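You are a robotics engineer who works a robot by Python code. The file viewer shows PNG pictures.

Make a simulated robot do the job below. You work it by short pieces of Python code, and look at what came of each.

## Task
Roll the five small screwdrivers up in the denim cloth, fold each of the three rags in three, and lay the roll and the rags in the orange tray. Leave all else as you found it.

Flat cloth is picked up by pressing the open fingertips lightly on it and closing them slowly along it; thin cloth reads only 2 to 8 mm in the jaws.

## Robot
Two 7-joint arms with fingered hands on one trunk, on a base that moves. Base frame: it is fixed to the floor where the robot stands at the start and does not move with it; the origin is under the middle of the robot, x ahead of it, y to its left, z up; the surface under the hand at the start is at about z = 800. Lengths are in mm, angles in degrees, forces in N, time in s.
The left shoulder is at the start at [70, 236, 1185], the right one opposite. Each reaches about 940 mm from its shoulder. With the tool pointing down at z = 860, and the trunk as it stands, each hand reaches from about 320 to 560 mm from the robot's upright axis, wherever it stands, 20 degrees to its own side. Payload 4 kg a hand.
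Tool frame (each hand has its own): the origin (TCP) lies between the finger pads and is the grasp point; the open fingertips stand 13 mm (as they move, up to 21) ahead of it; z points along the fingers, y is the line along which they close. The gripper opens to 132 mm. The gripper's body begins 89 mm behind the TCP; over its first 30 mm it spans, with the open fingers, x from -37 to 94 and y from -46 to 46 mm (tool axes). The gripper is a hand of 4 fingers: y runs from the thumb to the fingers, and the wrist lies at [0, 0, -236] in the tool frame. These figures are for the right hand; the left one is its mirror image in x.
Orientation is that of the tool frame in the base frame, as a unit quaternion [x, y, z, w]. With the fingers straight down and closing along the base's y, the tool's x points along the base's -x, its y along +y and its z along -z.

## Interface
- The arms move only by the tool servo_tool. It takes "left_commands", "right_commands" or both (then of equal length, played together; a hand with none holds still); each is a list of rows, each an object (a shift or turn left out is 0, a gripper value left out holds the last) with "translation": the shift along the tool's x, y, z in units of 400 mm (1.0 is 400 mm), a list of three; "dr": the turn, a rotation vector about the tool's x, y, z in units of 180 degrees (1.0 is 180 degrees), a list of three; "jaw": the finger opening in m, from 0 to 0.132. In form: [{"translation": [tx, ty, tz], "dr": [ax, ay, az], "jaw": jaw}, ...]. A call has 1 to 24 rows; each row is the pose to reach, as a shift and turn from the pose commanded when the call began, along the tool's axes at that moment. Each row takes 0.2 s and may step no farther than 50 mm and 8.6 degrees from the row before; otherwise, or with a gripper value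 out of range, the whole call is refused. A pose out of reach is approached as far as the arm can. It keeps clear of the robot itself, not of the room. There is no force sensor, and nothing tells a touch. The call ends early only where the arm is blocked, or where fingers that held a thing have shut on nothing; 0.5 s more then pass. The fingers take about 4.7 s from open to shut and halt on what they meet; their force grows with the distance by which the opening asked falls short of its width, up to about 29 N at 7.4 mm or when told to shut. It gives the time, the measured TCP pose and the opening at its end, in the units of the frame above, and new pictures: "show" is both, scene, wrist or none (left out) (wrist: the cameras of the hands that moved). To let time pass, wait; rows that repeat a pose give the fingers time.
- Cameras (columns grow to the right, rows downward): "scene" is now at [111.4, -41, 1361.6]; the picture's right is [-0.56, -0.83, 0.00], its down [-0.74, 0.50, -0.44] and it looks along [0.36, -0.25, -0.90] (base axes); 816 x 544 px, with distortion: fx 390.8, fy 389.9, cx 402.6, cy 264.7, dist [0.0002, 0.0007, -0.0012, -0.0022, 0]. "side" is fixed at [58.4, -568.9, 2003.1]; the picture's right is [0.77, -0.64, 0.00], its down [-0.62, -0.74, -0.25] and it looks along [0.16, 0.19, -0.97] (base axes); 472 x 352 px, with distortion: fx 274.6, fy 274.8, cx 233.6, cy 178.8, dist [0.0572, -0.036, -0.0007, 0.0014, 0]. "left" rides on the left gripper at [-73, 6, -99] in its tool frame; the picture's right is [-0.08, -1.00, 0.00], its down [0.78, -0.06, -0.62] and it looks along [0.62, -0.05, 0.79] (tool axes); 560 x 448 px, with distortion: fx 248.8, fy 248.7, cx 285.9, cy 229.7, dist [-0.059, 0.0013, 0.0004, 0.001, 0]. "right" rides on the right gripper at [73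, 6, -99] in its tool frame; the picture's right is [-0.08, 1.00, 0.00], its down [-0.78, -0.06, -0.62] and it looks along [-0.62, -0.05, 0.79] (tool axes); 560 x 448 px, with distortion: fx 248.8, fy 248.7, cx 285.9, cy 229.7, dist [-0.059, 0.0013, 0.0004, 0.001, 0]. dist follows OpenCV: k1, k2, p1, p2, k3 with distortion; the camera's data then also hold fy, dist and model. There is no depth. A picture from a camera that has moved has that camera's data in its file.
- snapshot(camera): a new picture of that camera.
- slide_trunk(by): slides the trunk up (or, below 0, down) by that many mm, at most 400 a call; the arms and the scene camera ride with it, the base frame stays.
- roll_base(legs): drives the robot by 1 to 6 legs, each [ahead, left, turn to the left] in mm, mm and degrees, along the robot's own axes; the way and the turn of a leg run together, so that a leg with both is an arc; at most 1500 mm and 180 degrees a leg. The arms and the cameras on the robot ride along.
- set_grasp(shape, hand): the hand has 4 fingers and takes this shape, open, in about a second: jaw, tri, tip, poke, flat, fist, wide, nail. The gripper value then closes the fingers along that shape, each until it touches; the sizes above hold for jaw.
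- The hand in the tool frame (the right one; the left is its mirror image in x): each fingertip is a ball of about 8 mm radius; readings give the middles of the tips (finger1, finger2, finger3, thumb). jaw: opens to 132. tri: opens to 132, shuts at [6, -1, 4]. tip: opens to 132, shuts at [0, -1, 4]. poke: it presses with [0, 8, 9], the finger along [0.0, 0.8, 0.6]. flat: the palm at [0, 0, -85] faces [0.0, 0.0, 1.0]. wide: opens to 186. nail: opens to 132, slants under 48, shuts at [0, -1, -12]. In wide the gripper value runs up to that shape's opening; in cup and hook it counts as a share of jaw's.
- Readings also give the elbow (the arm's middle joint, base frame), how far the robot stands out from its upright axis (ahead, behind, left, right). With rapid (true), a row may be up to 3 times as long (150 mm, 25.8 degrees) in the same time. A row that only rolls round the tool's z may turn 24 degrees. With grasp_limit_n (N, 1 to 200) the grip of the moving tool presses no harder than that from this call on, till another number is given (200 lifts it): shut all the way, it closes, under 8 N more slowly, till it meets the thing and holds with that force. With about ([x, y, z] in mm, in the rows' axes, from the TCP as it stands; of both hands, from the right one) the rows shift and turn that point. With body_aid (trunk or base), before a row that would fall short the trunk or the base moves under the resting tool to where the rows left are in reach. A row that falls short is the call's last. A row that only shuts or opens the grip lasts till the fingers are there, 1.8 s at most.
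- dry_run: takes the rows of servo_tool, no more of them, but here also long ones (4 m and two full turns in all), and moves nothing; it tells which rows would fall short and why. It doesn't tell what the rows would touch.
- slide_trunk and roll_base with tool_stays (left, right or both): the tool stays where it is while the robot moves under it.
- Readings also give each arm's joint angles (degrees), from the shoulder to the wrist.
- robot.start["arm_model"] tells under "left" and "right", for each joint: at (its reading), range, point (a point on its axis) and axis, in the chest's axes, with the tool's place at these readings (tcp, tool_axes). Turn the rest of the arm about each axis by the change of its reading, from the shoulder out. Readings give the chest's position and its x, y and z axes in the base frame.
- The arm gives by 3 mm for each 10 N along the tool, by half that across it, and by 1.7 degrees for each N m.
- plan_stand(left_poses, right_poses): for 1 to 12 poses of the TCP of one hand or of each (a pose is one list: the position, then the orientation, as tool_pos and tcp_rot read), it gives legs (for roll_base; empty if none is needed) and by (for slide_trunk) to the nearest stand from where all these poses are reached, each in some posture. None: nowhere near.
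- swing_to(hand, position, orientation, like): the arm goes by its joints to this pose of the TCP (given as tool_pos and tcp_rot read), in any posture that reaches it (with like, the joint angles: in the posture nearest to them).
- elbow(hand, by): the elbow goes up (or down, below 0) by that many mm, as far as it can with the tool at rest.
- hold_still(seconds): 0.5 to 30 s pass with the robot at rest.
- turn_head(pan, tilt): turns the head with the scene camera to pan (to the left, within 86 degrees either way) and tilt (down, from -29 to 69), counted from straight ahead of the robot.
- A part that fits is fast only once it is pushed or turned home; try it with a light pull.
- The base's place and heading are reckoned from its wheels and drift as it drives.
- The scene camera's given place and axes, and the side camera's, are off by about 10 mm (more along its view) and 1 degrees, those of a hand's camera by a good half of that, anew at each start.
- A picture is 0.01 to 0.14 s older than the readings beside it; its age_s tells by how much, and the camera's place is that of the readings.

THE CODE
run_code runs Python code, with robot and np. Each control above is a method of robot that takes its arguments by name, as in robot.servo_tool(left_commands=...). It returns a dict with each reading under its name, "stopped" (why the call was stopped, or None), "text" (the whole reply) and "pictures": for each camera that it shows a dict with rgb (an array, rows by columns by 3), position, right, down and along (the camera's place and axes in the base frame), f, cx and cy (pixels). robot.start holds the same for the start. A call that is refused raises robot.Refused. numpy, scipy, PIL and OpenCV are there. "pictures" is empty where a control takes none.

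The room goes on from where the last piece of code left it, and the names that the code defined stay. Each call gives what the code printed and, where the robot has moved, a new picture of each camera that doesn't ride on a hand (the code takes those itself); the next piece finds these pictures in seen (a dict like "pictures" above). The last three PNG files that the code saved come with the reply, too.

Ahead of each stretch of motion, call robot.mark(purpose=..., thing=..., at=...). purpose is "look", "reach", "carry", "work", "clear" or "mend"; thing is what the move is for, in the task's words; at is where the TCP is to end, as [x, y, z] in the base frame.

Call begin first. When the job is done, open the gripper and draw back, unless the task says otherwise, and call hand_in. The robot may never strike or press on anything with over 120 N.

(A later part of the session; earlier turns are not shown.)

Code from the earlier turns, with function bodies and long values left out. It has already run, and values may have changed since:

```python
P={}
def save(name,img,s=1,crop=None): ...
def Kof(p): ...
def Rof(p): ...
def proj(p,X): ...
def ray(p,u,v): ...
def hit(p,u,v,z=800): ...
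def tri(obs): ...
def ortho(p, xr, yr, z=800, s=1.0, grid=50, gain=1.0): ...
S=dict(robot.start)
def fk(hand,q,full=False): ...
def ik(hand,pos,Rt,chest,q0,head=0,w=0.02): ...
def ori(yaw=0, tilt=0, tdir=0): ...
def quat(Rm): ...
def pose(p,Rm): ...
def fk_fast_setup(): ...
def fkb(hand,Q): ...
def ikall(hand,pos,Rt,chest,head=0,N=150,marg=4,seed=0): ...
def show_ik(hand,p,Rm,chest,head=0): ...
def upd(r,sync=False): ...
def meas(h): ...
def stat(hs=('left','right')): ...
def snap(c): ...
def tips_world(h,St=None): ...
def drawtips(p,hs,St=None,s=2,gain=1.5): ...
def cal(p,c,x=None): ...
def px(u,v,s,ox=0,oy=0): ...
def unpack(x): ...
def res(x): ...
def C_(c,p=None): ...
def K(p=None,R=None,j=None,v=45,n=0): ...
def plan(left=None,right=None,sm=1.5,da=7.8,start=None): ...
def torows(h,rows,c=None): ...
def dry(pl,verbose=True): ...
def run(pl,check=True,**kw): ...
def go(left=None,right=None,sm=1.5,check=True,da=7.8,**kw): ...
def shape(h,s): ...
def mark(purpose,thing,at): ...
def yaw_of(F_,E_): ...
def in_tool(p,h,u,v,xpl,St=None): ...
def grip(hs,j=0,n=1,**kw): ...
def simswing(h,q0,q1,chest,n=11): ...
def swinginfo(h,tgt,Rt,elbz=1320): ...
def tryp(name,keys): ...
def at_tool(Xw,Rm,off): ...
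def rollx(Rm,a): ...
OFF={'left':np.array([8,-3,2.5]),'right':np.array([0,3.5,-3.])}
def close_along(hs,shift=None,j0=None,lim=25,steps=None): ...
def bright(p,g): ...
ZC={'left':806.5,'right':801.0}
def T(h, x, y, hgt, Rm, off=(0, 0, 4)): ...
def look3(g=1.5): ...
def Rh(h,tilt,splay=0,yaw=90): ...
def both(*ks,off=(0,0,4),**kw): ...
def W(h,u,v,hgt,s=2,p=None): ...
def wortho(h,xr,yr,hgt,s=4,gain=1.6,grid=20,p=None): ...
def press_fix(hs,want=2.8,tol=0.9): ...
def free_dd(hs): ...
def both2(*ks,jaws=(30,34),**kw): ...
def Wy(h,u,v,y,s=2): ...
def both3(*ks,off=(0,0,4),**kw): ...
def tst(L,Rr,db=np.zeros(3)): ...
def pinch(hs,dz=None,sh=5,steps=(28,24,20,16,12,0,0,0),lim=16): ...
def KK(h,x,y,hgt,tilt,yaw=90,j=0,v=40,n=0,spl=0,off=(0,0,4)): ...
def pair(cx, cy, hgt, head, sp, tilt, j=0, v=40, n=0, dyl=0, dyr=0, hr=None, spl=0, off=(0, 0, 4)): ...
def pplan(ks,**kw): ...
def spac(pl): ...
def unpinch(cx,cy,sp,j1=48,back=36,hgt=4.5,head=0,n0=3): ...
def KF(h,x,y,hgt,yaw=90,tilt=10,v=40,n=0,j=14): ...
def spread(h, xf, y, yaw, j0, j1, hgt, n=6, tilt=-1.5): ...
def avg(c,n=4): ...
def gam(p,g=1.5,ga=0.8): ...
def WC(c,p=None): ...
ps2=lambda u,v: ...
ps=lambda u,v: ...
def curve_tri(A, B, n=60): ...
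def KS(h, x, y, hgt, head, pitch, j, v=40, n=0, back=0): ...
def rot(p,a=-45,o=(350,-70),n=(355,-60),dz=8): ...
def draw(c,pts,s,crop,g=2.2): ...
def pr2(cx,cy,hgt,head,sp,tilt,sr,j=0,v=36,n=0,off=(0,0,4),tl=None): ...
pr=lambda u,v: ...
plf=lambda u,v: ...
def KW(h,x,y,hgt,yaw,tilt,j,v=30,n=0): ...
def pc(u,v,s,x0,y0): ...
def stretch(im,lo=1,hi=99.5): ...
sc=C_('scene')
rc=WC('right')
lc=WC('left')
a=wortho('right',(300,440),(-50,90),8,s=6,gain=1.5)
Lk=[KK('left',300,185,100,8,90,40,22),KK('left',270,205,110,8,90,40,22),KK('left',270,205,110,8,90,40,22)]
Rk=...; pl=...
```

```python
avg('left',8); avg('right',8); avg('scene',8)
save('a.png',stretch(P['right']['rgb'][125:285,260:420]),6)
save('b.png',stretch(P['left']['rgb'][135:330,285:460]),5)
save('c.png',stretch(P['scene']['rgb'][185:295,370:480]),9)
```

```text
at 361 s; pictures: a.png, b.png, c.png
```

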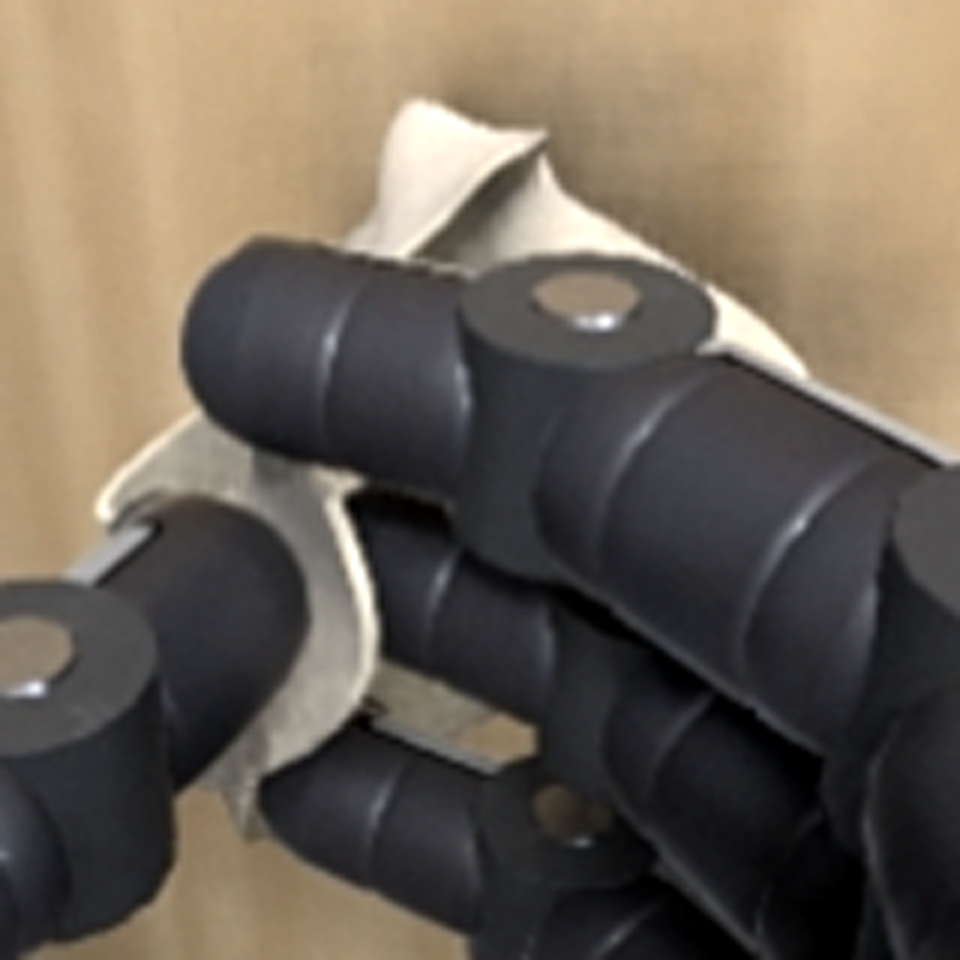

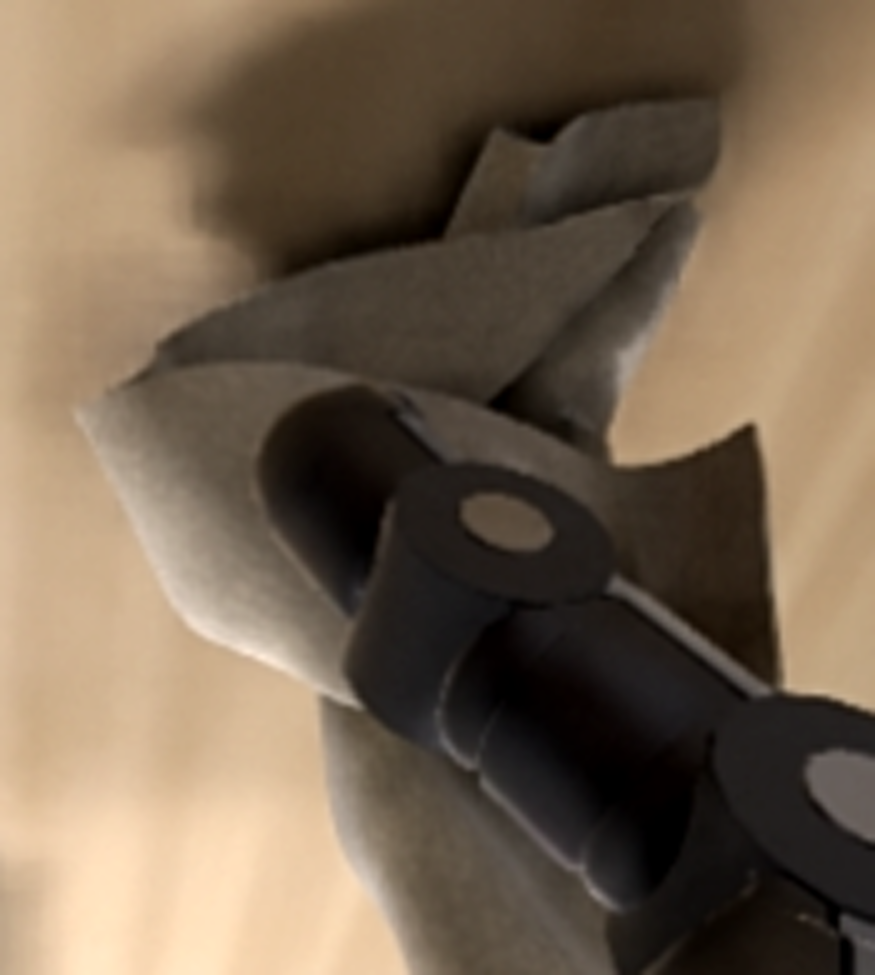

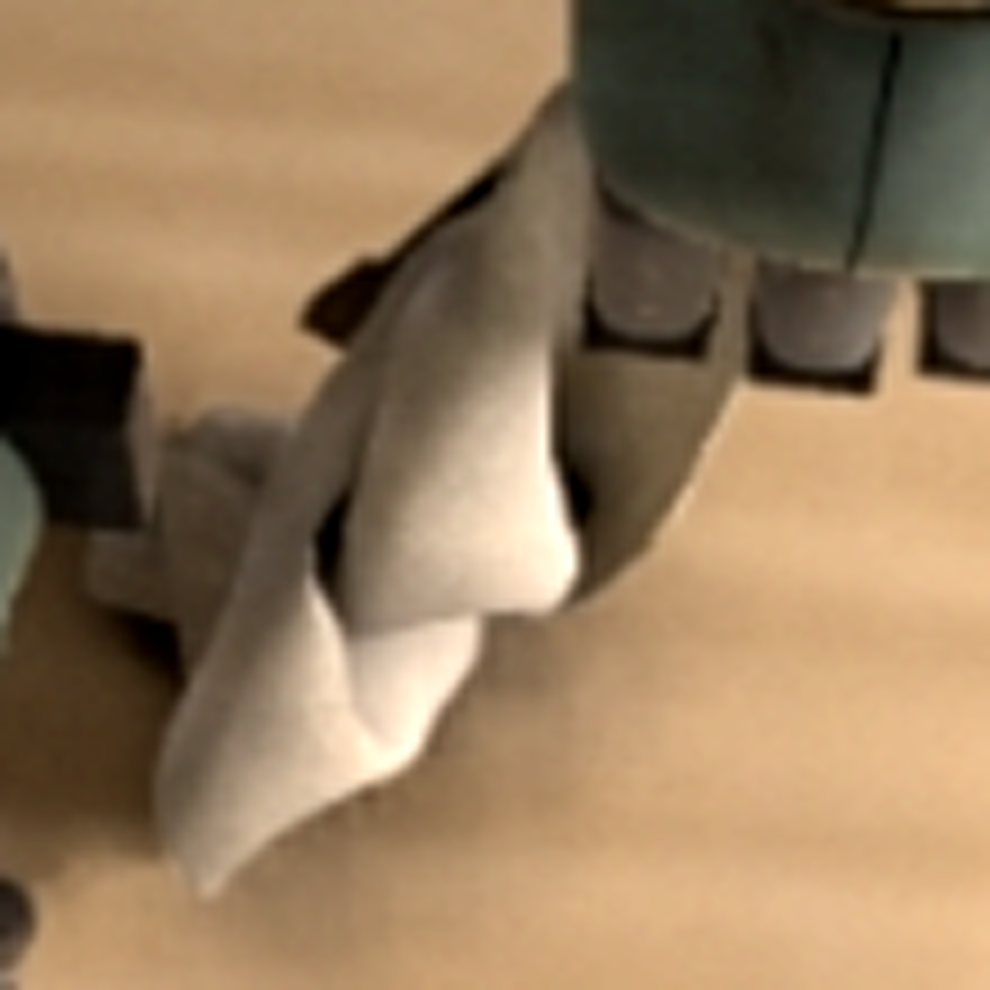

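```python
Rk=[KK('right',350,60,300,42,96,0,28),KK('right',352,50,385,56,102,0,28)]
pl=plan(None,Rk,sm=1.5); print(len(pl['right']),dry(pl))
mark('work','beige rag: let it hang out',[352,50,1190])
try: run(pl)
except RuntimeError as e: print(e)
stat(); look3(1.5)
avg('scene',6)
save('c.png',stretch(P['scene']['rgb'][100:310,330:540]),5)
```

```text
8 True
left pos [277.3 200.8 921. ] d [ 0.2 -0.9  0.2] dang 0.1 open 39.5 q [ 117.   27. -124.  131.  -60.   -3.    7.] elb [ 219.  443. 1376.]
right pos [ 348.2   50.6 1188.1] d [-0.6 -2.2 -0.1] dang 0.3 open 4.2 q [ 146.   16. -107.  140.  -70.  -17.   24.] elb [ 127. -230. 1526.]
t 362.9 stopped None base [-143.8, 66.3, 0.2] chest [-138.3, 69.0, 1245.4]
at 365 s; pictures: scene, side, a.png, b.png, c.png
```

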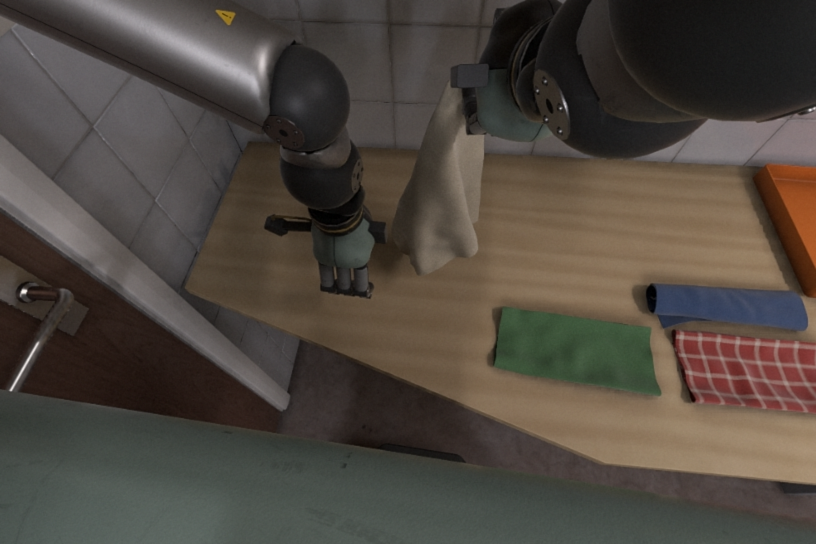

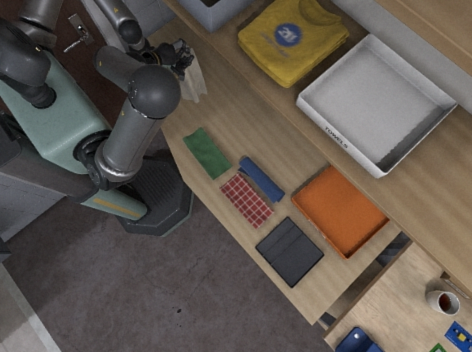

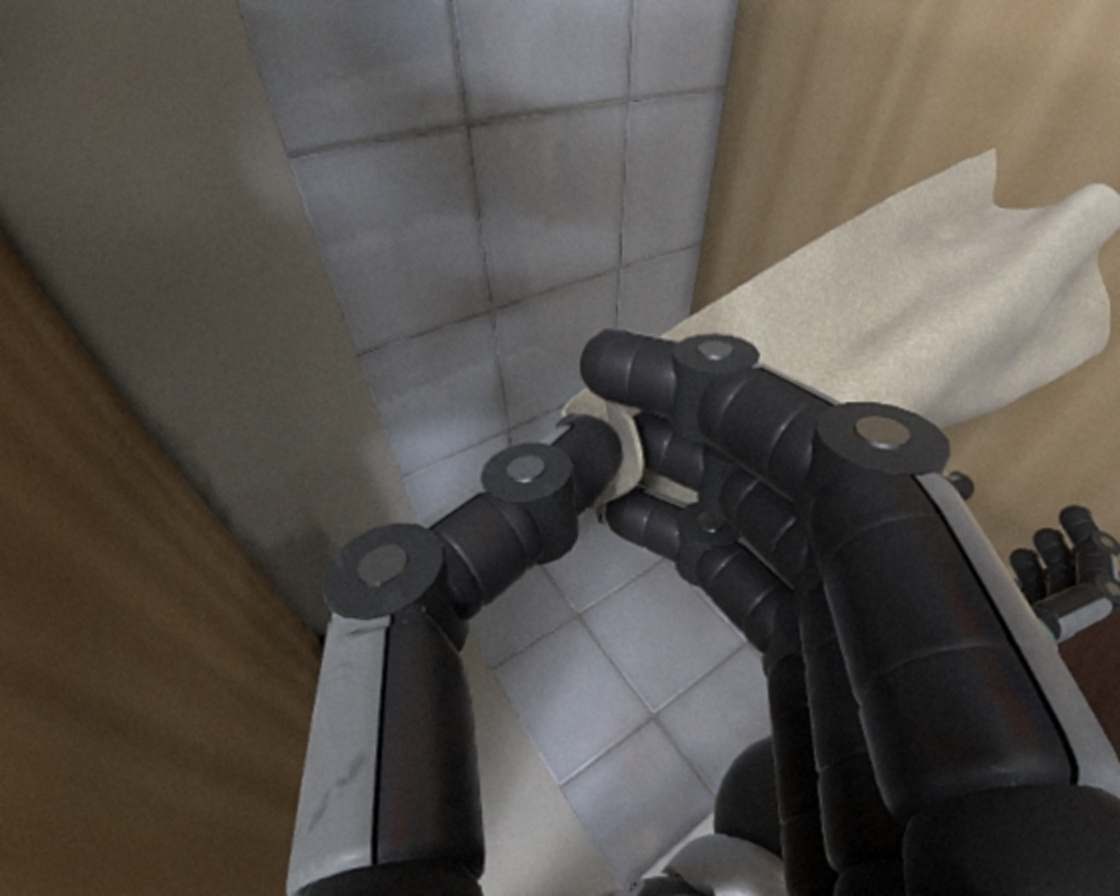

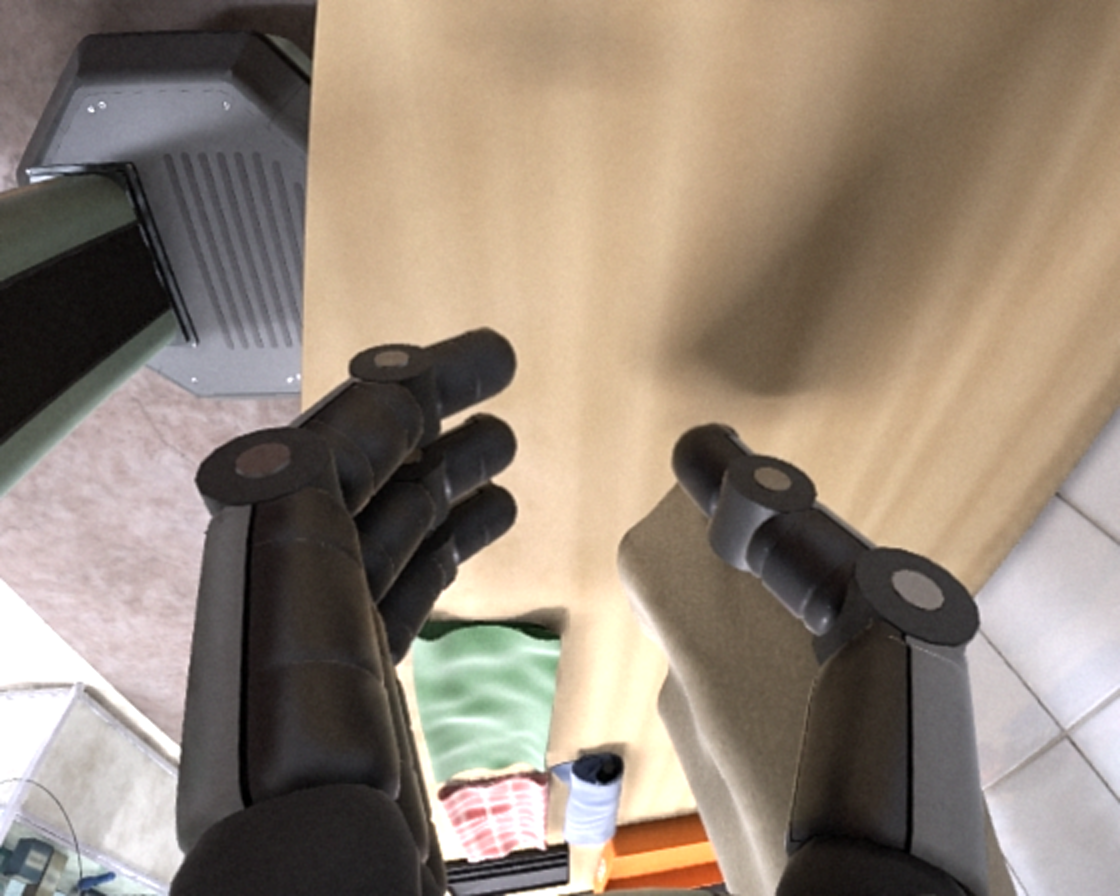

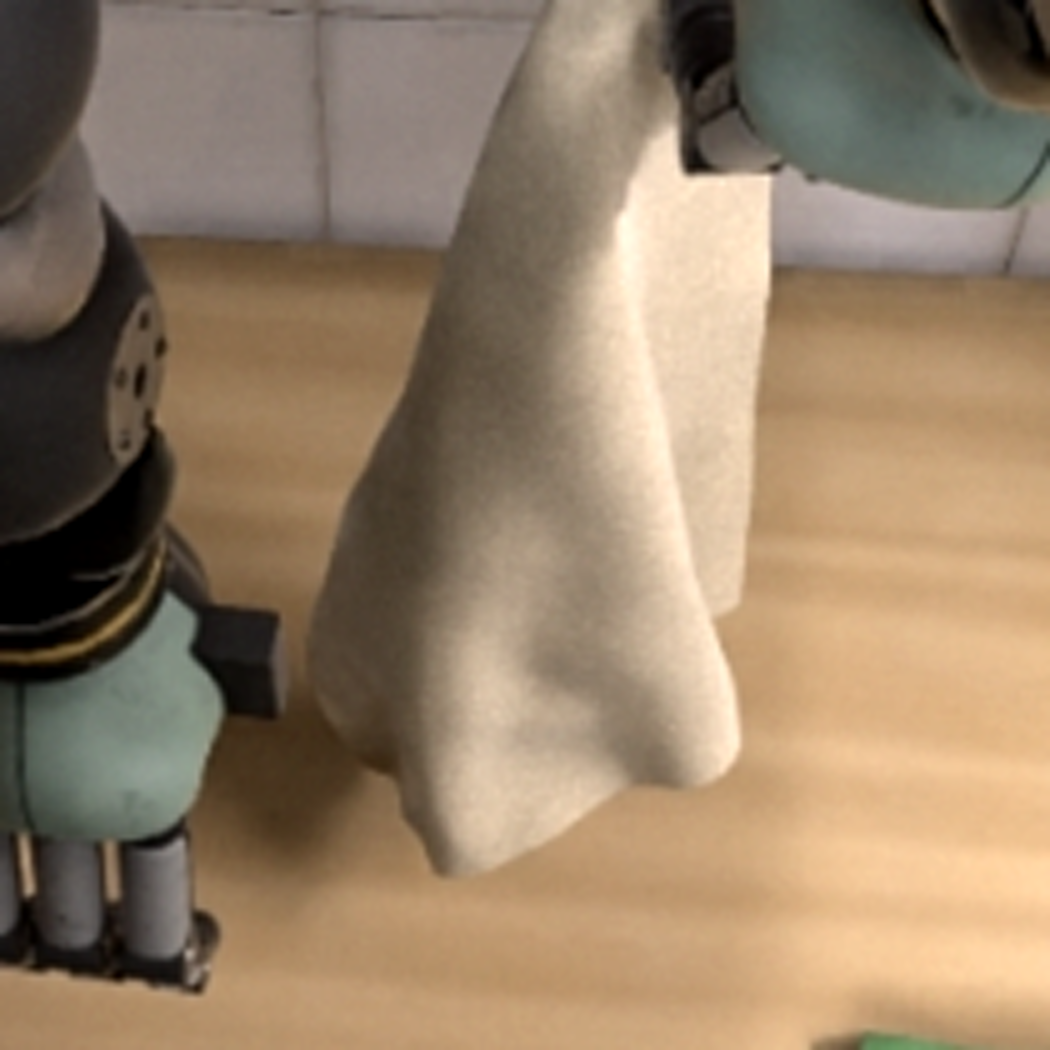

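```python
avg('left',8); avg('right',8); avg('side',10)
sc=C_('scene'); rc=WC('right'); lc=WC('left')
print('B',tri([(sc,*pc(741,606,5,330,100)),(rc,*pc(995,150,2,0,0))]))
print('loop',tri([(sc,*pc(720,780,5,330,100)),(rc,*pc(1105,190,2,0,0))]))
save('a.png',stretch(P['right']['rgb'][50:240,320:560]),5)
save('b.png',stretch(P['left']['rgb'][220:448,290:520]),4)
save('c.png',stretch(P['side']['rgb'][30:115,160:230]),12)
print(meas('right')[0]-[OFF['right'][0],OFF['right'][1],ZC['right']-804])
```

```text
B (array([394.2,  22.4, 909.7]), array([2.8, 2.8]))
loop (array([342.8,  25. , 885.9]), array([0.3, 0.3]))
[ 348.2   47.1 1191.1]
at 365 s; pictures: a.png, b.png, c.png
```

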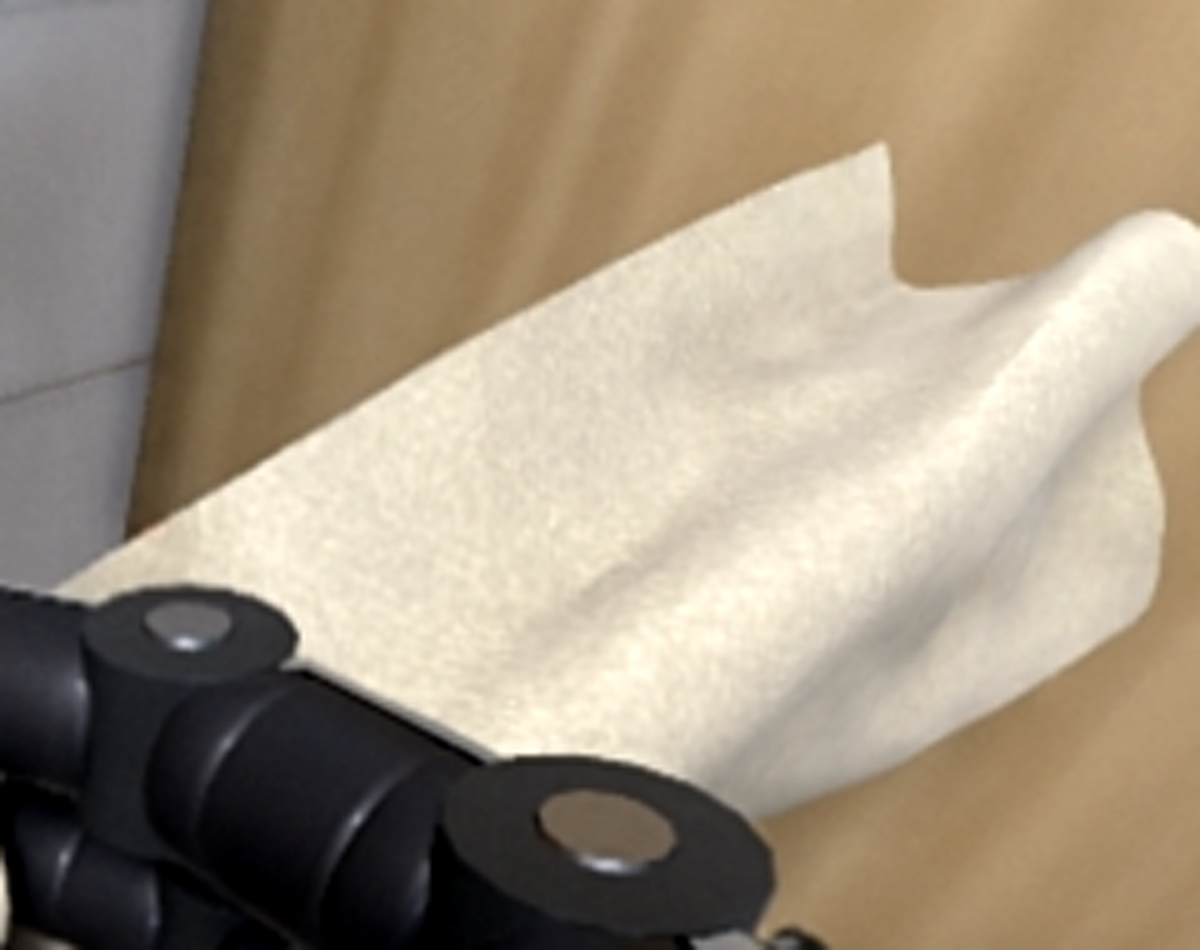

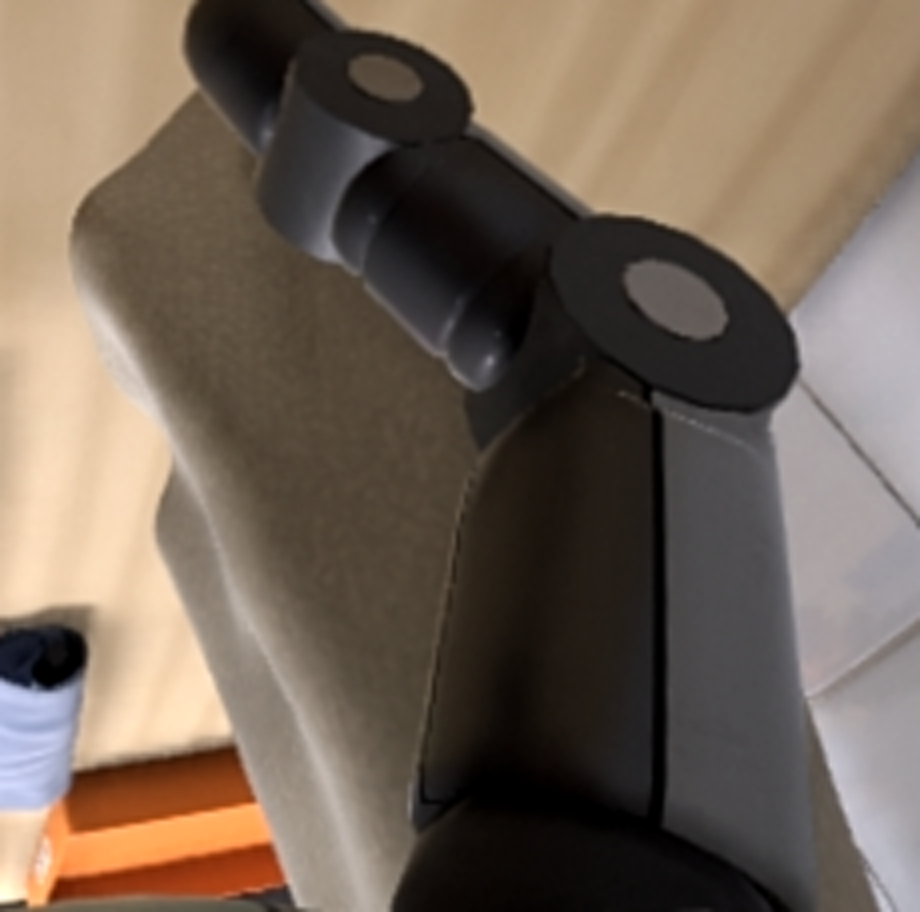

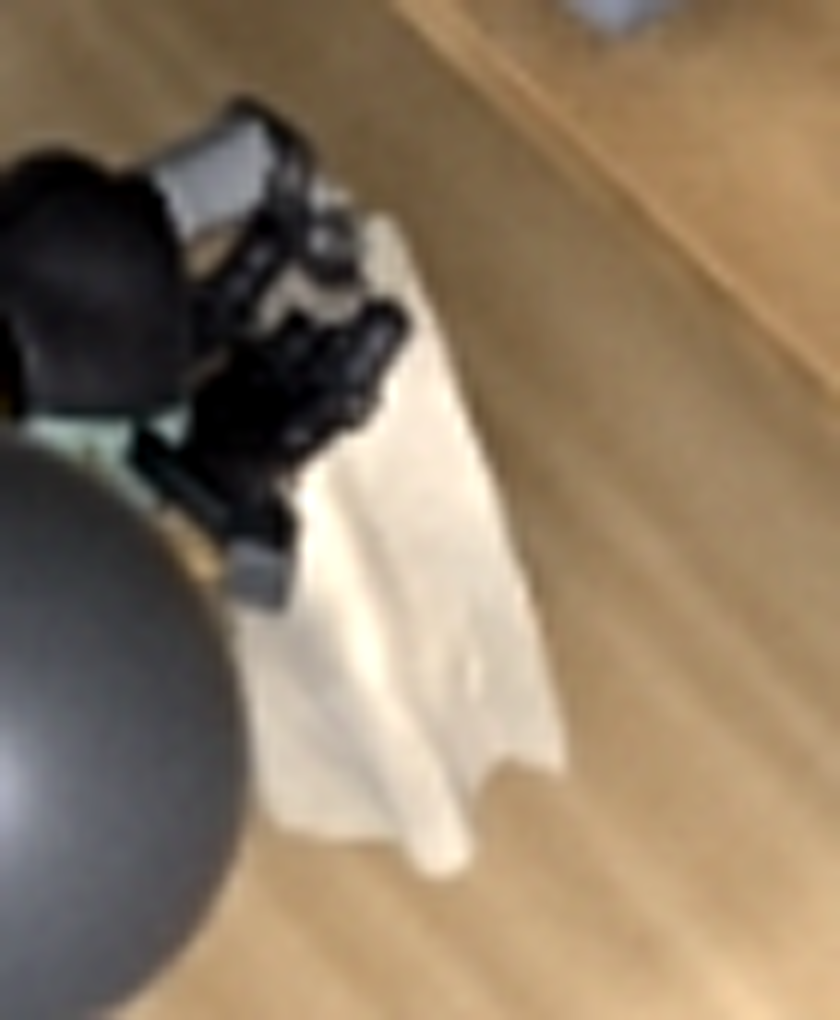

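```python
print('B then',tri([(sc,*pc(305,320,9,370,185)),(lc,*pc(752,425,5,285,135))]))
print('C then',hit(lc,*pc(497,128,5,285,135),808).round())
print('low near',tri([(sc,*pc(450,878,5,330,100)),(lc,*pc(75,235,4,290,220))]))
for h in (40,60,80): print('scene low-left',hit(sc,*pc(390,775,5,330,100),804+h).round(), hit(sc,*pc(310,670,5,330,100),804+h+60).round())
def pose_ok(h,k): 
    show_ik(h,k['p'],k['R'],S['chest position'])
for spl,tl,yw,x,y in[(40,15,90,390,130),(45,25,90,390,130),(50,30,70,390,130),(30,40,60,390,130),(0,60,30,390,130)]:
    k=KK('left',x,y,185,tl,yw,50,30,0,spl); print(spl,tl,yw,k['R'][:,2].round(2),k['R'][:,1].round(2)); pose_ok('left',k)
```

```text
B then (array([424.8, 152.9, 848.5]), array([2.9, 2.9]))
C then [374. 195. 808.]
low near (array([299.4, 108.5, 872.3]), array([2.6, 2.6]))
scene low-left [357. 136. 844.] [356. 162. 904.]
scene low-left [344. 134. 864.] [341. 158. 924.]
scene low-left [332. 132. 884.] [327. 155. 944.]
40 15 90 [ 0.2  -0.64 -0.74] [-0.97  0.   -0.26]
left [396.88140998 129.27115044 994.75596133] 65 margin 31 [ 82.  52. -82. 113. -52.   5. -34.] elb [ 167.  559. 1215.] elb z 1095..1394
45 25 90 [ 0.3  -0.71 -0.64] [-0.91  0.   -0.42]
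left [396.47913259 129.52842712 994.35961841] 67 margin 27 [ 56.  52. -55. 117. -55.  -4. -49.] elb [ 131.  566. 1131.] elb z 1034..1395
50 30 70 [ 0.04 -0.83 -0.56] [-0.81  0.3  -0.5 ]
left [397.51444252 130.01907786 994.02287448] 73 margin 40 [ 75.  54. -82. 104. -42.  24. -68.] elb [ 153.  568. 1192.] elb z 1061..1364
30 40 60 [ 0.23 -0.71 -0.66] [-0.66  0.38 -0.64]
left [396.74611472 129.54539161 994.44984868] 61 margin 30 [ 65.  53. -65. 114. -53.   2. -76.] elb [ 144.  567. 1161.] elb z 1054..1393
0 60 30 [ 0.43 -0.75 -0.5 ] [-0.25  0.43 -0.87]
left [395.94242674 129.7        993.79619289] 66 margin 23 [  28.   45.  -27.  121.  -57.  -14. -114.] elb [  74.  543. 1035.] elb z 962..1380
at 365 s; pictures: none, as the robot has not moved
```

```python
Rk=[KK('right',345,0,400,55,115,0,24),KK('right',310,-115,405,52,148,0,24)]
Lk=[KK('left',280,180,140,8,88,52,24,0,8),KK('left',325,62,205,8,78,52,24,0,30)]
pl=plan(Lk,Rk,sm=2); print(len(pl['left']),spac(pl),dry(pl))
pose_ok('right',Rk[-1]); pose_ok('left',Lk[-1])
mark('reach','beige rag: second corner',[325,62,1010])
try: run(pl)
except RuntimeError as e: print(e)
stat(); look3(1.5)
```

```text
DRY 11 right hand would fall short: row 3, 4, 5, 6, 7, 8, 9, 10, 11 (row 3: joint 4, 5 at its end (1 is at the shoulder); short by 9.0 mm and 2.0 degrees; another posture of the arm reaches the last pose; with body_aid the robot looks for a place from which the rows are in reach)
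left fingertips at the last pose, as now bent (base frame): [[311.0, 82.0, 995.0], [306.0, 63.0, 1007.0], [300.0, 44.0, 1018.0], [362.0, 51.0, 1016.0]]
right fingertips at the last pose, as now bent (base frame): [[327.0, -128.0, 1205.0], [306.0, -119.0, 1196.0], [287.0, -105.0, 1202.0], [310.0, -112.0, 1212.0]]
11 [324, 323, 321, 316, 308, 299, 290, 283, 276, 271, 270] False
right [ 308.32967168 -114.17308408 1208.4626459 ] 70 margin 9 [ 58.  72. -15. 135. -74.  21. -78.] elb [  40. -493. 1214.] elb z 1196..1578
left [ 332.61872642   60.75653146 1015.2265821 ] 41 margin 29 [ 104.   36. -101.  115.  -52.   13.  -19.] elb [ 220.  485. 1313.] elb z 1190..1458
DRY 11 right hand would fall short: row 3, 4, 5, 6, 7, 8, 9, 10, 11 (row 3: joint 4, 5 at its end (1 is at the shoulder); short by 9.0 mm and 2.0 degrees; another posture of the arm reaches the last pose; with body_aid the robot looks for a place from which the rows are in reach)
left fingertips at the last pose, as now bent (base frame): [[311.0, 82.0, 995.0], [306.0, 63.0, 1007.0], [300.0, 44.0, 1018.0], [362.0, 51.0, 1016.0]]
right fingertips at the last pose, as now bent (base frame): [[327.0, -128.0, 1205.0], [306.0, -119.0, 1196.0], [287.0, -105.0, 1202.0], [310.0, -112.0, 1212.0]]
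not in reach
left pos [277.3 200.8 921. ] d [ 0.2 -0.9  0.2] dang 0.1 open 39.5 q [ 117.   27. -124.  131.  -60.   -3.    7.] elb [ 219.  443. 1376.]
right pos [ 348.2   50.6 1188.1] d [-0.6 -2.2 -0.1] dang 0.3 open 4.2 q [ 146.   16. -107.  140.  -70.  -17.   24.] elb [ 127. -230. 1526.]
t 362.9 stopped None base [-143.8, 66.3, 0.2] chest [-138.3, 69.0, 1245.4]
at 365 s; pictures: scene, side, a.png, b.png
```

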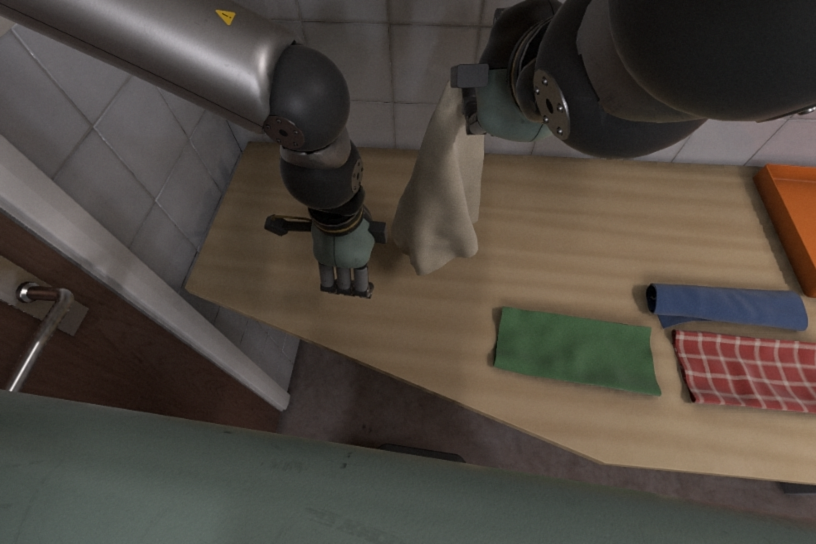

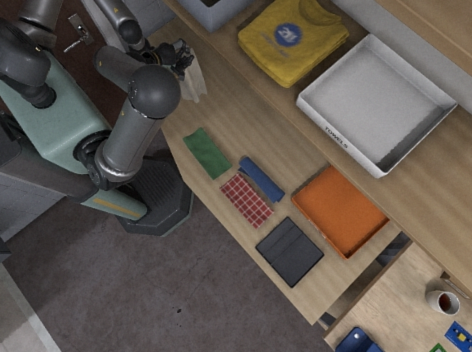

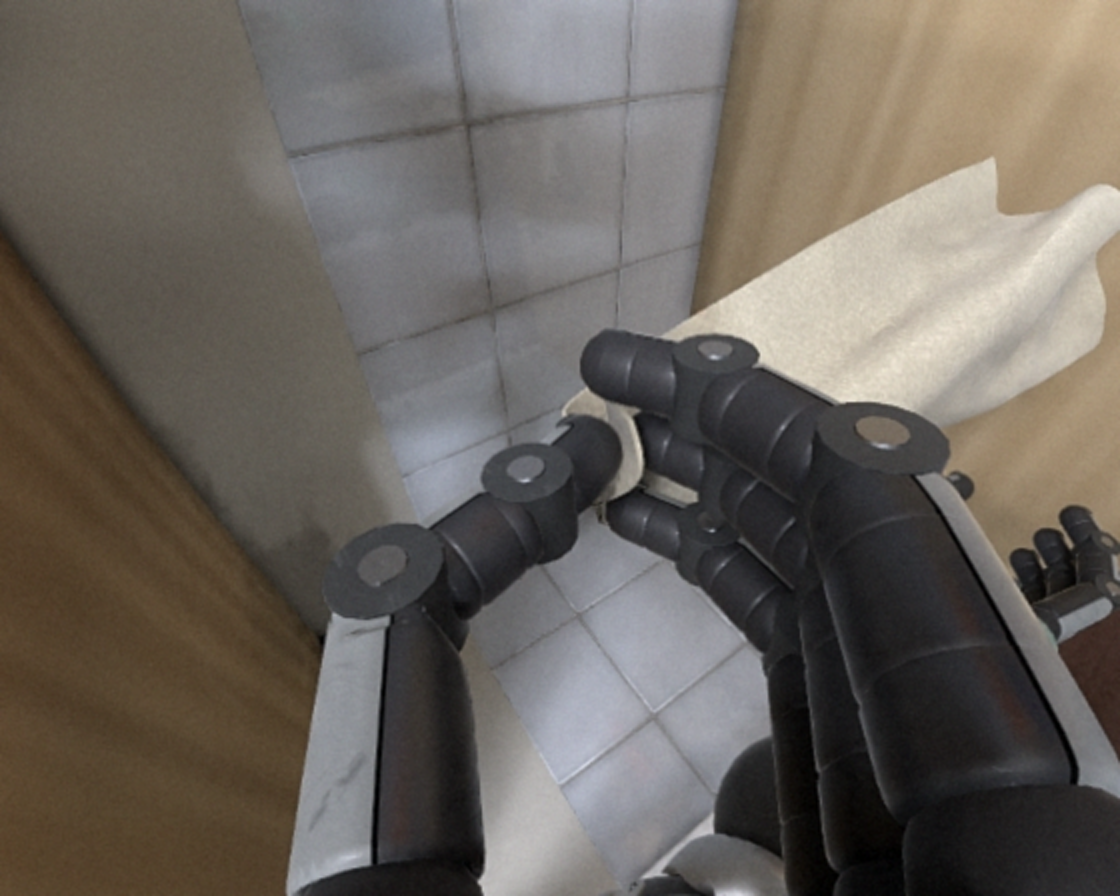

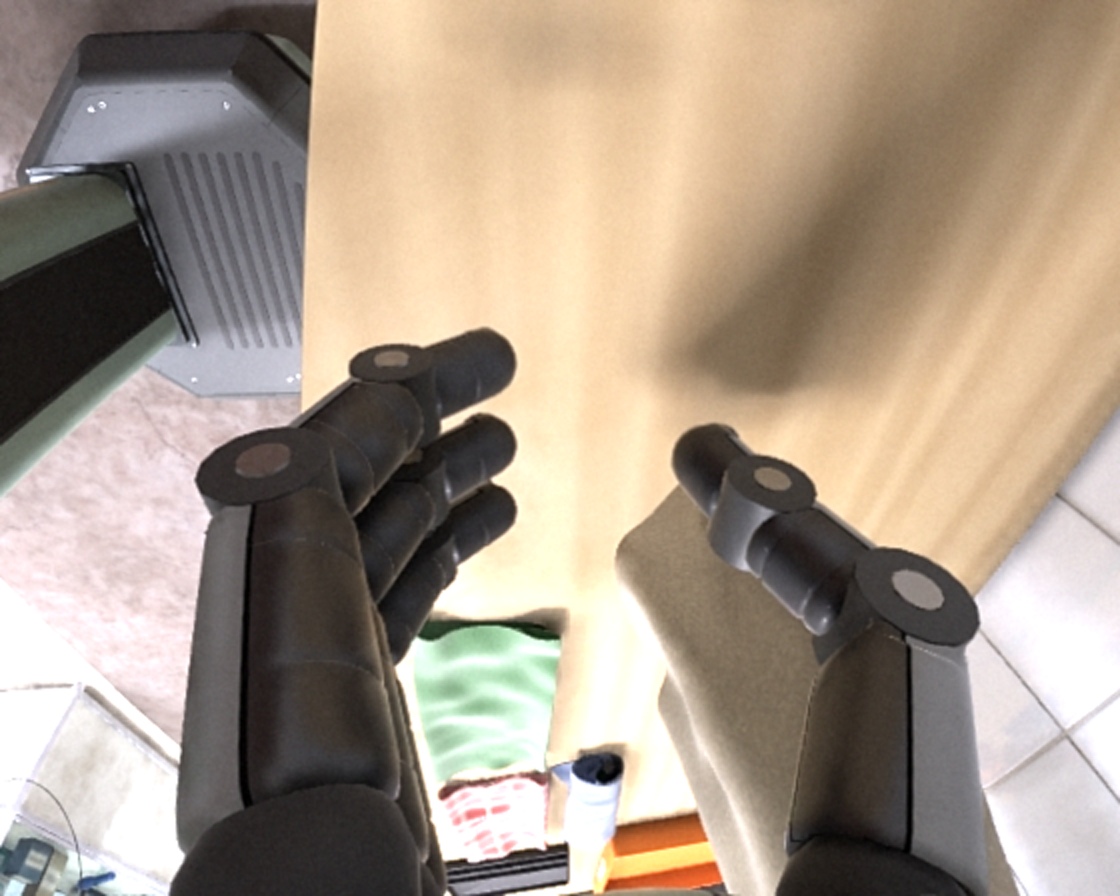

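```python
def j5(k): return (k['p']-315*k['R'][:,2]).round()
for mid,end in [((352,0,392,48,125),(330,-100,400,45,155)),((355,0,392,50,130),(335,-100,400,52,160)),((355,10,392,50,135),(320,-100,400,50,170)),((360,10,392,54,135),(340,-100,400,60,165))]:
    Rk=[KK('right',*mid,0,24),KK('right',*end,0,24)]
    pl=plan(None,Rk,sm=2); print(end,j5(Rk[0]),j5(Rk[1]),len(pl['right']),dry(pl,False))
```

```text
(330, -100, 400, 45, 155) [ 158. -132. 1406.] [ 235. -301. 1427.] 10 True
(335, -100, 400, 52, 160) [ 168. -154. 1398.] [ 249. -333. 1397.] 10 True
(320, -100, 400, 50, 170) [ 182. -159. 1398.] [ 278. -337. 1406.] 12 True
(340, -100, 400, 60, 165) [ 178. -169. 1381.] [ 268. -363. 1360.] 11 True
at 365 s; pictures: scene, side
```

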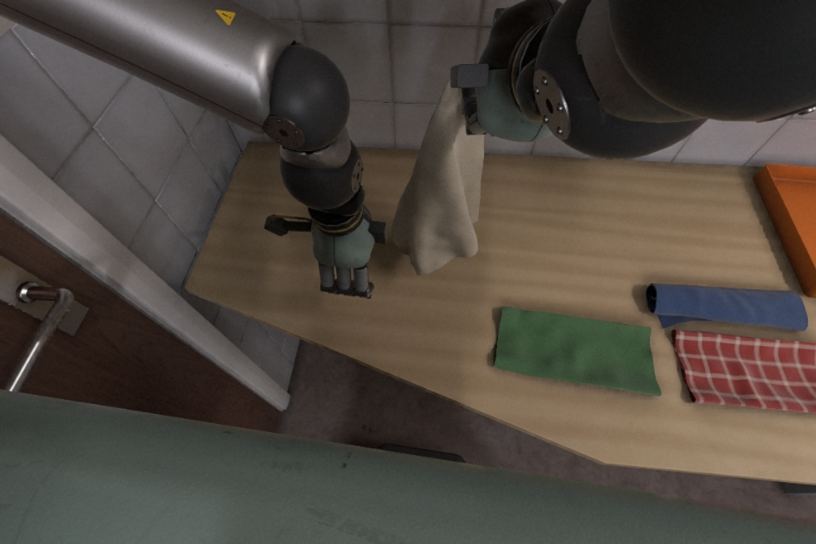

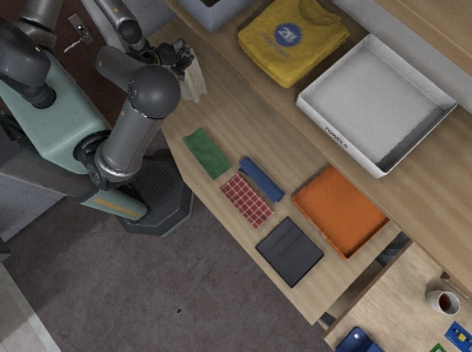

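```python
Rk=[KK('right',352,0,392,48,125,0,24),KK('right',330,-100,400,47,156,0,24)]
Lk=[KK('left',275,185,140,8,88,52,24,0,8),KK('left',312,72,205,8,84,52,24,0,28)]
pl=plan(Lk,Rk,sm=2); print(len(pl['left']),spac(pl),dry(pl))
mark('reach','beige rag: second corner',[312,72,1010])
try: run(pl)
except RuntimeError as e: print(e)
stat(); look3(1.5)
```

```text
11 [324, 323, 322, 320, 313, 302, 292, 282, 272, 265, 263] True
left pos [ 319.4   69.8 1014.6] d [ 0.  -0.8 -0.7] dang 0.2 open 50.9 q [ 116.   35. -114.  122.  -42.   10.   -7.] elb [ 202.  481. 1367.]
right pos [ 328.3 -100.9 1203.7] d [-0.5 -1.7 -0. ] dang 0.4 open 4.2 q [ 139.   75. -110.  128.  -51.   30.  -82.] elb [  17. -494. 1329.]
t 368.5 stopped None base [-143.8, 66.3, 0.2] chest [-138.2, 67.4, 1246.9]
at 371 s; pictures: scene, side, a.png, b.png
```

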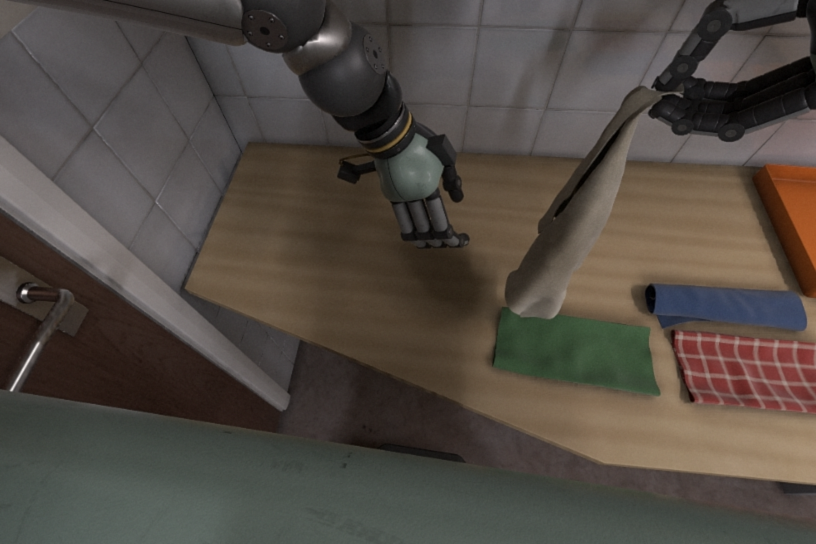

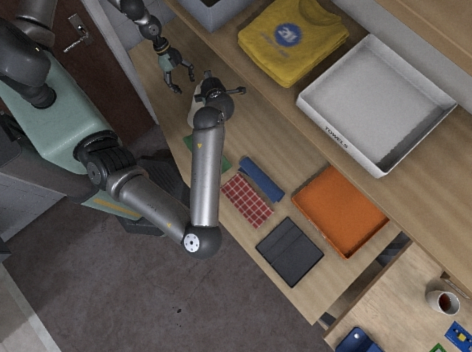

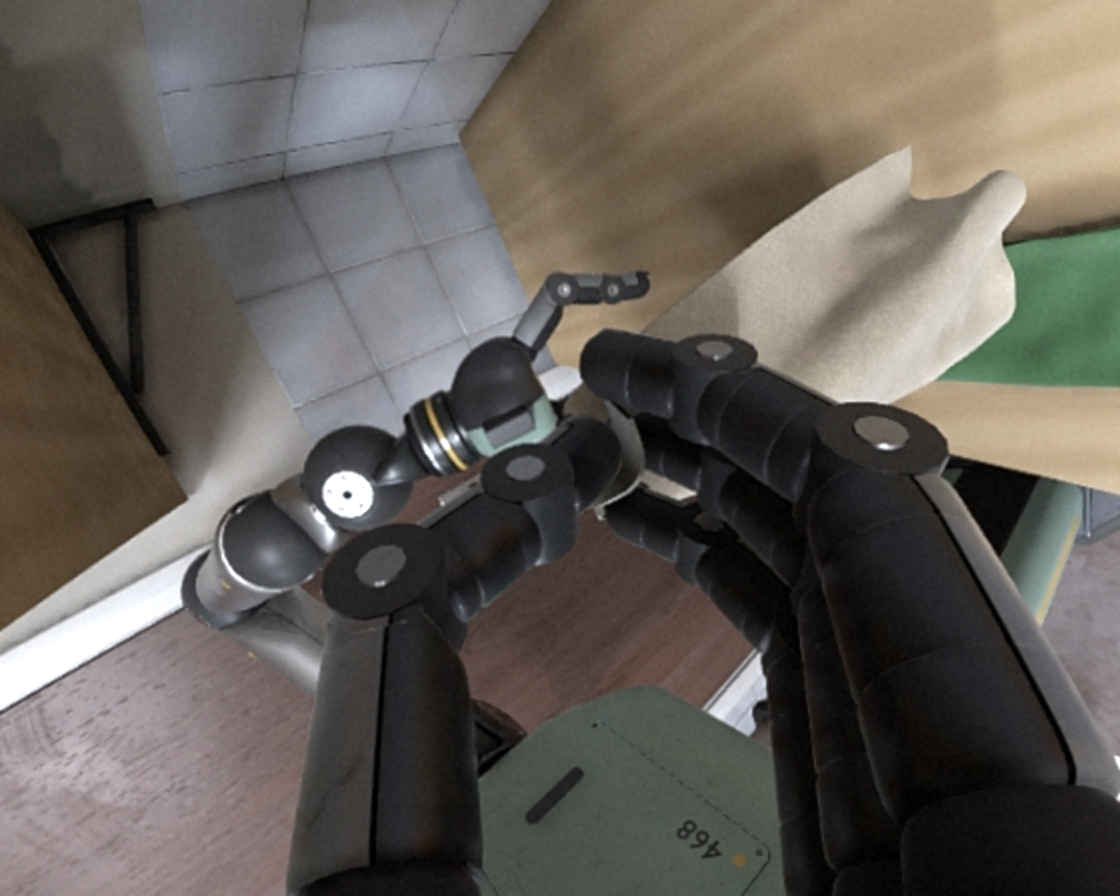

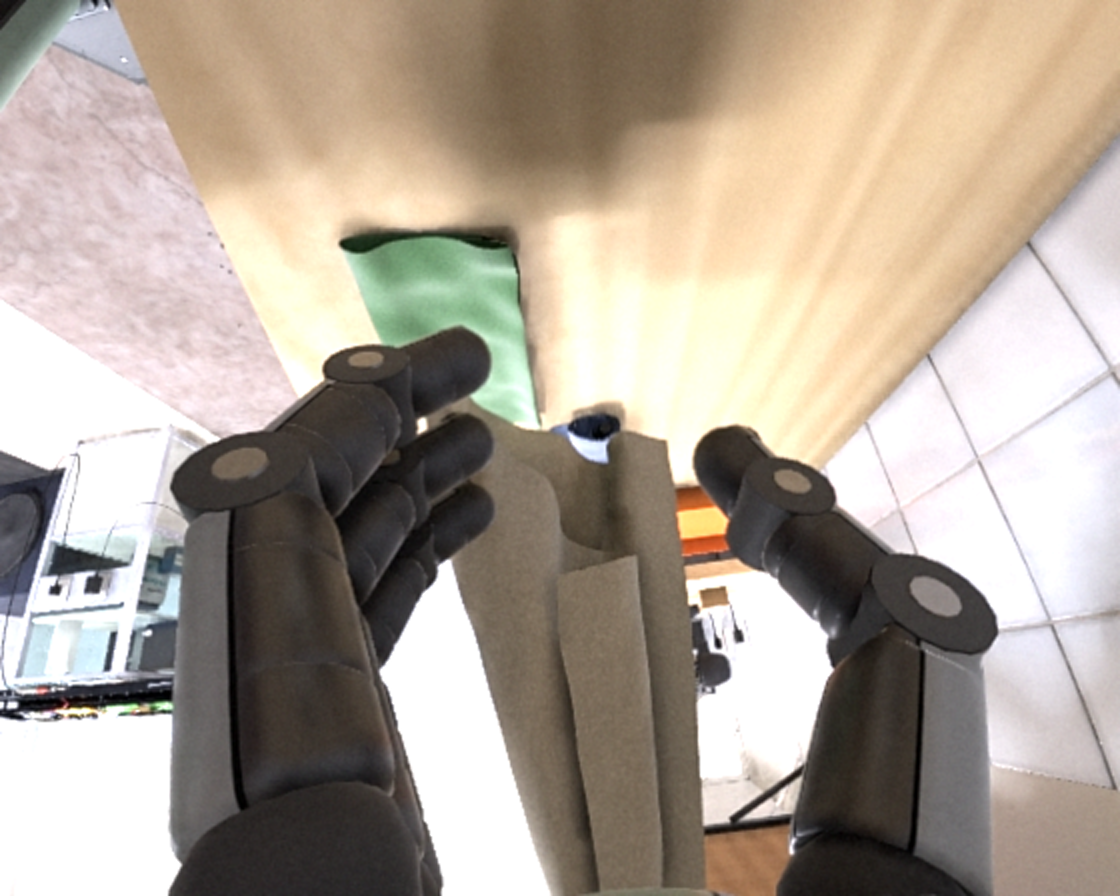

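```python
avg('left',8); avg('scene',8); avg('right',4)
save('b.png',stretch(P['left']['rgb'][190:448,215:375],1,70),4)
save('c.png',stretch(P['scene']['rgb'][80:330,490:690]),4)
save('a.png',stretch(P['scene']['rgb'][170:270,515:615]),10)
```

```text
at 371 s; pictures: b.png, c.png, a.png
```

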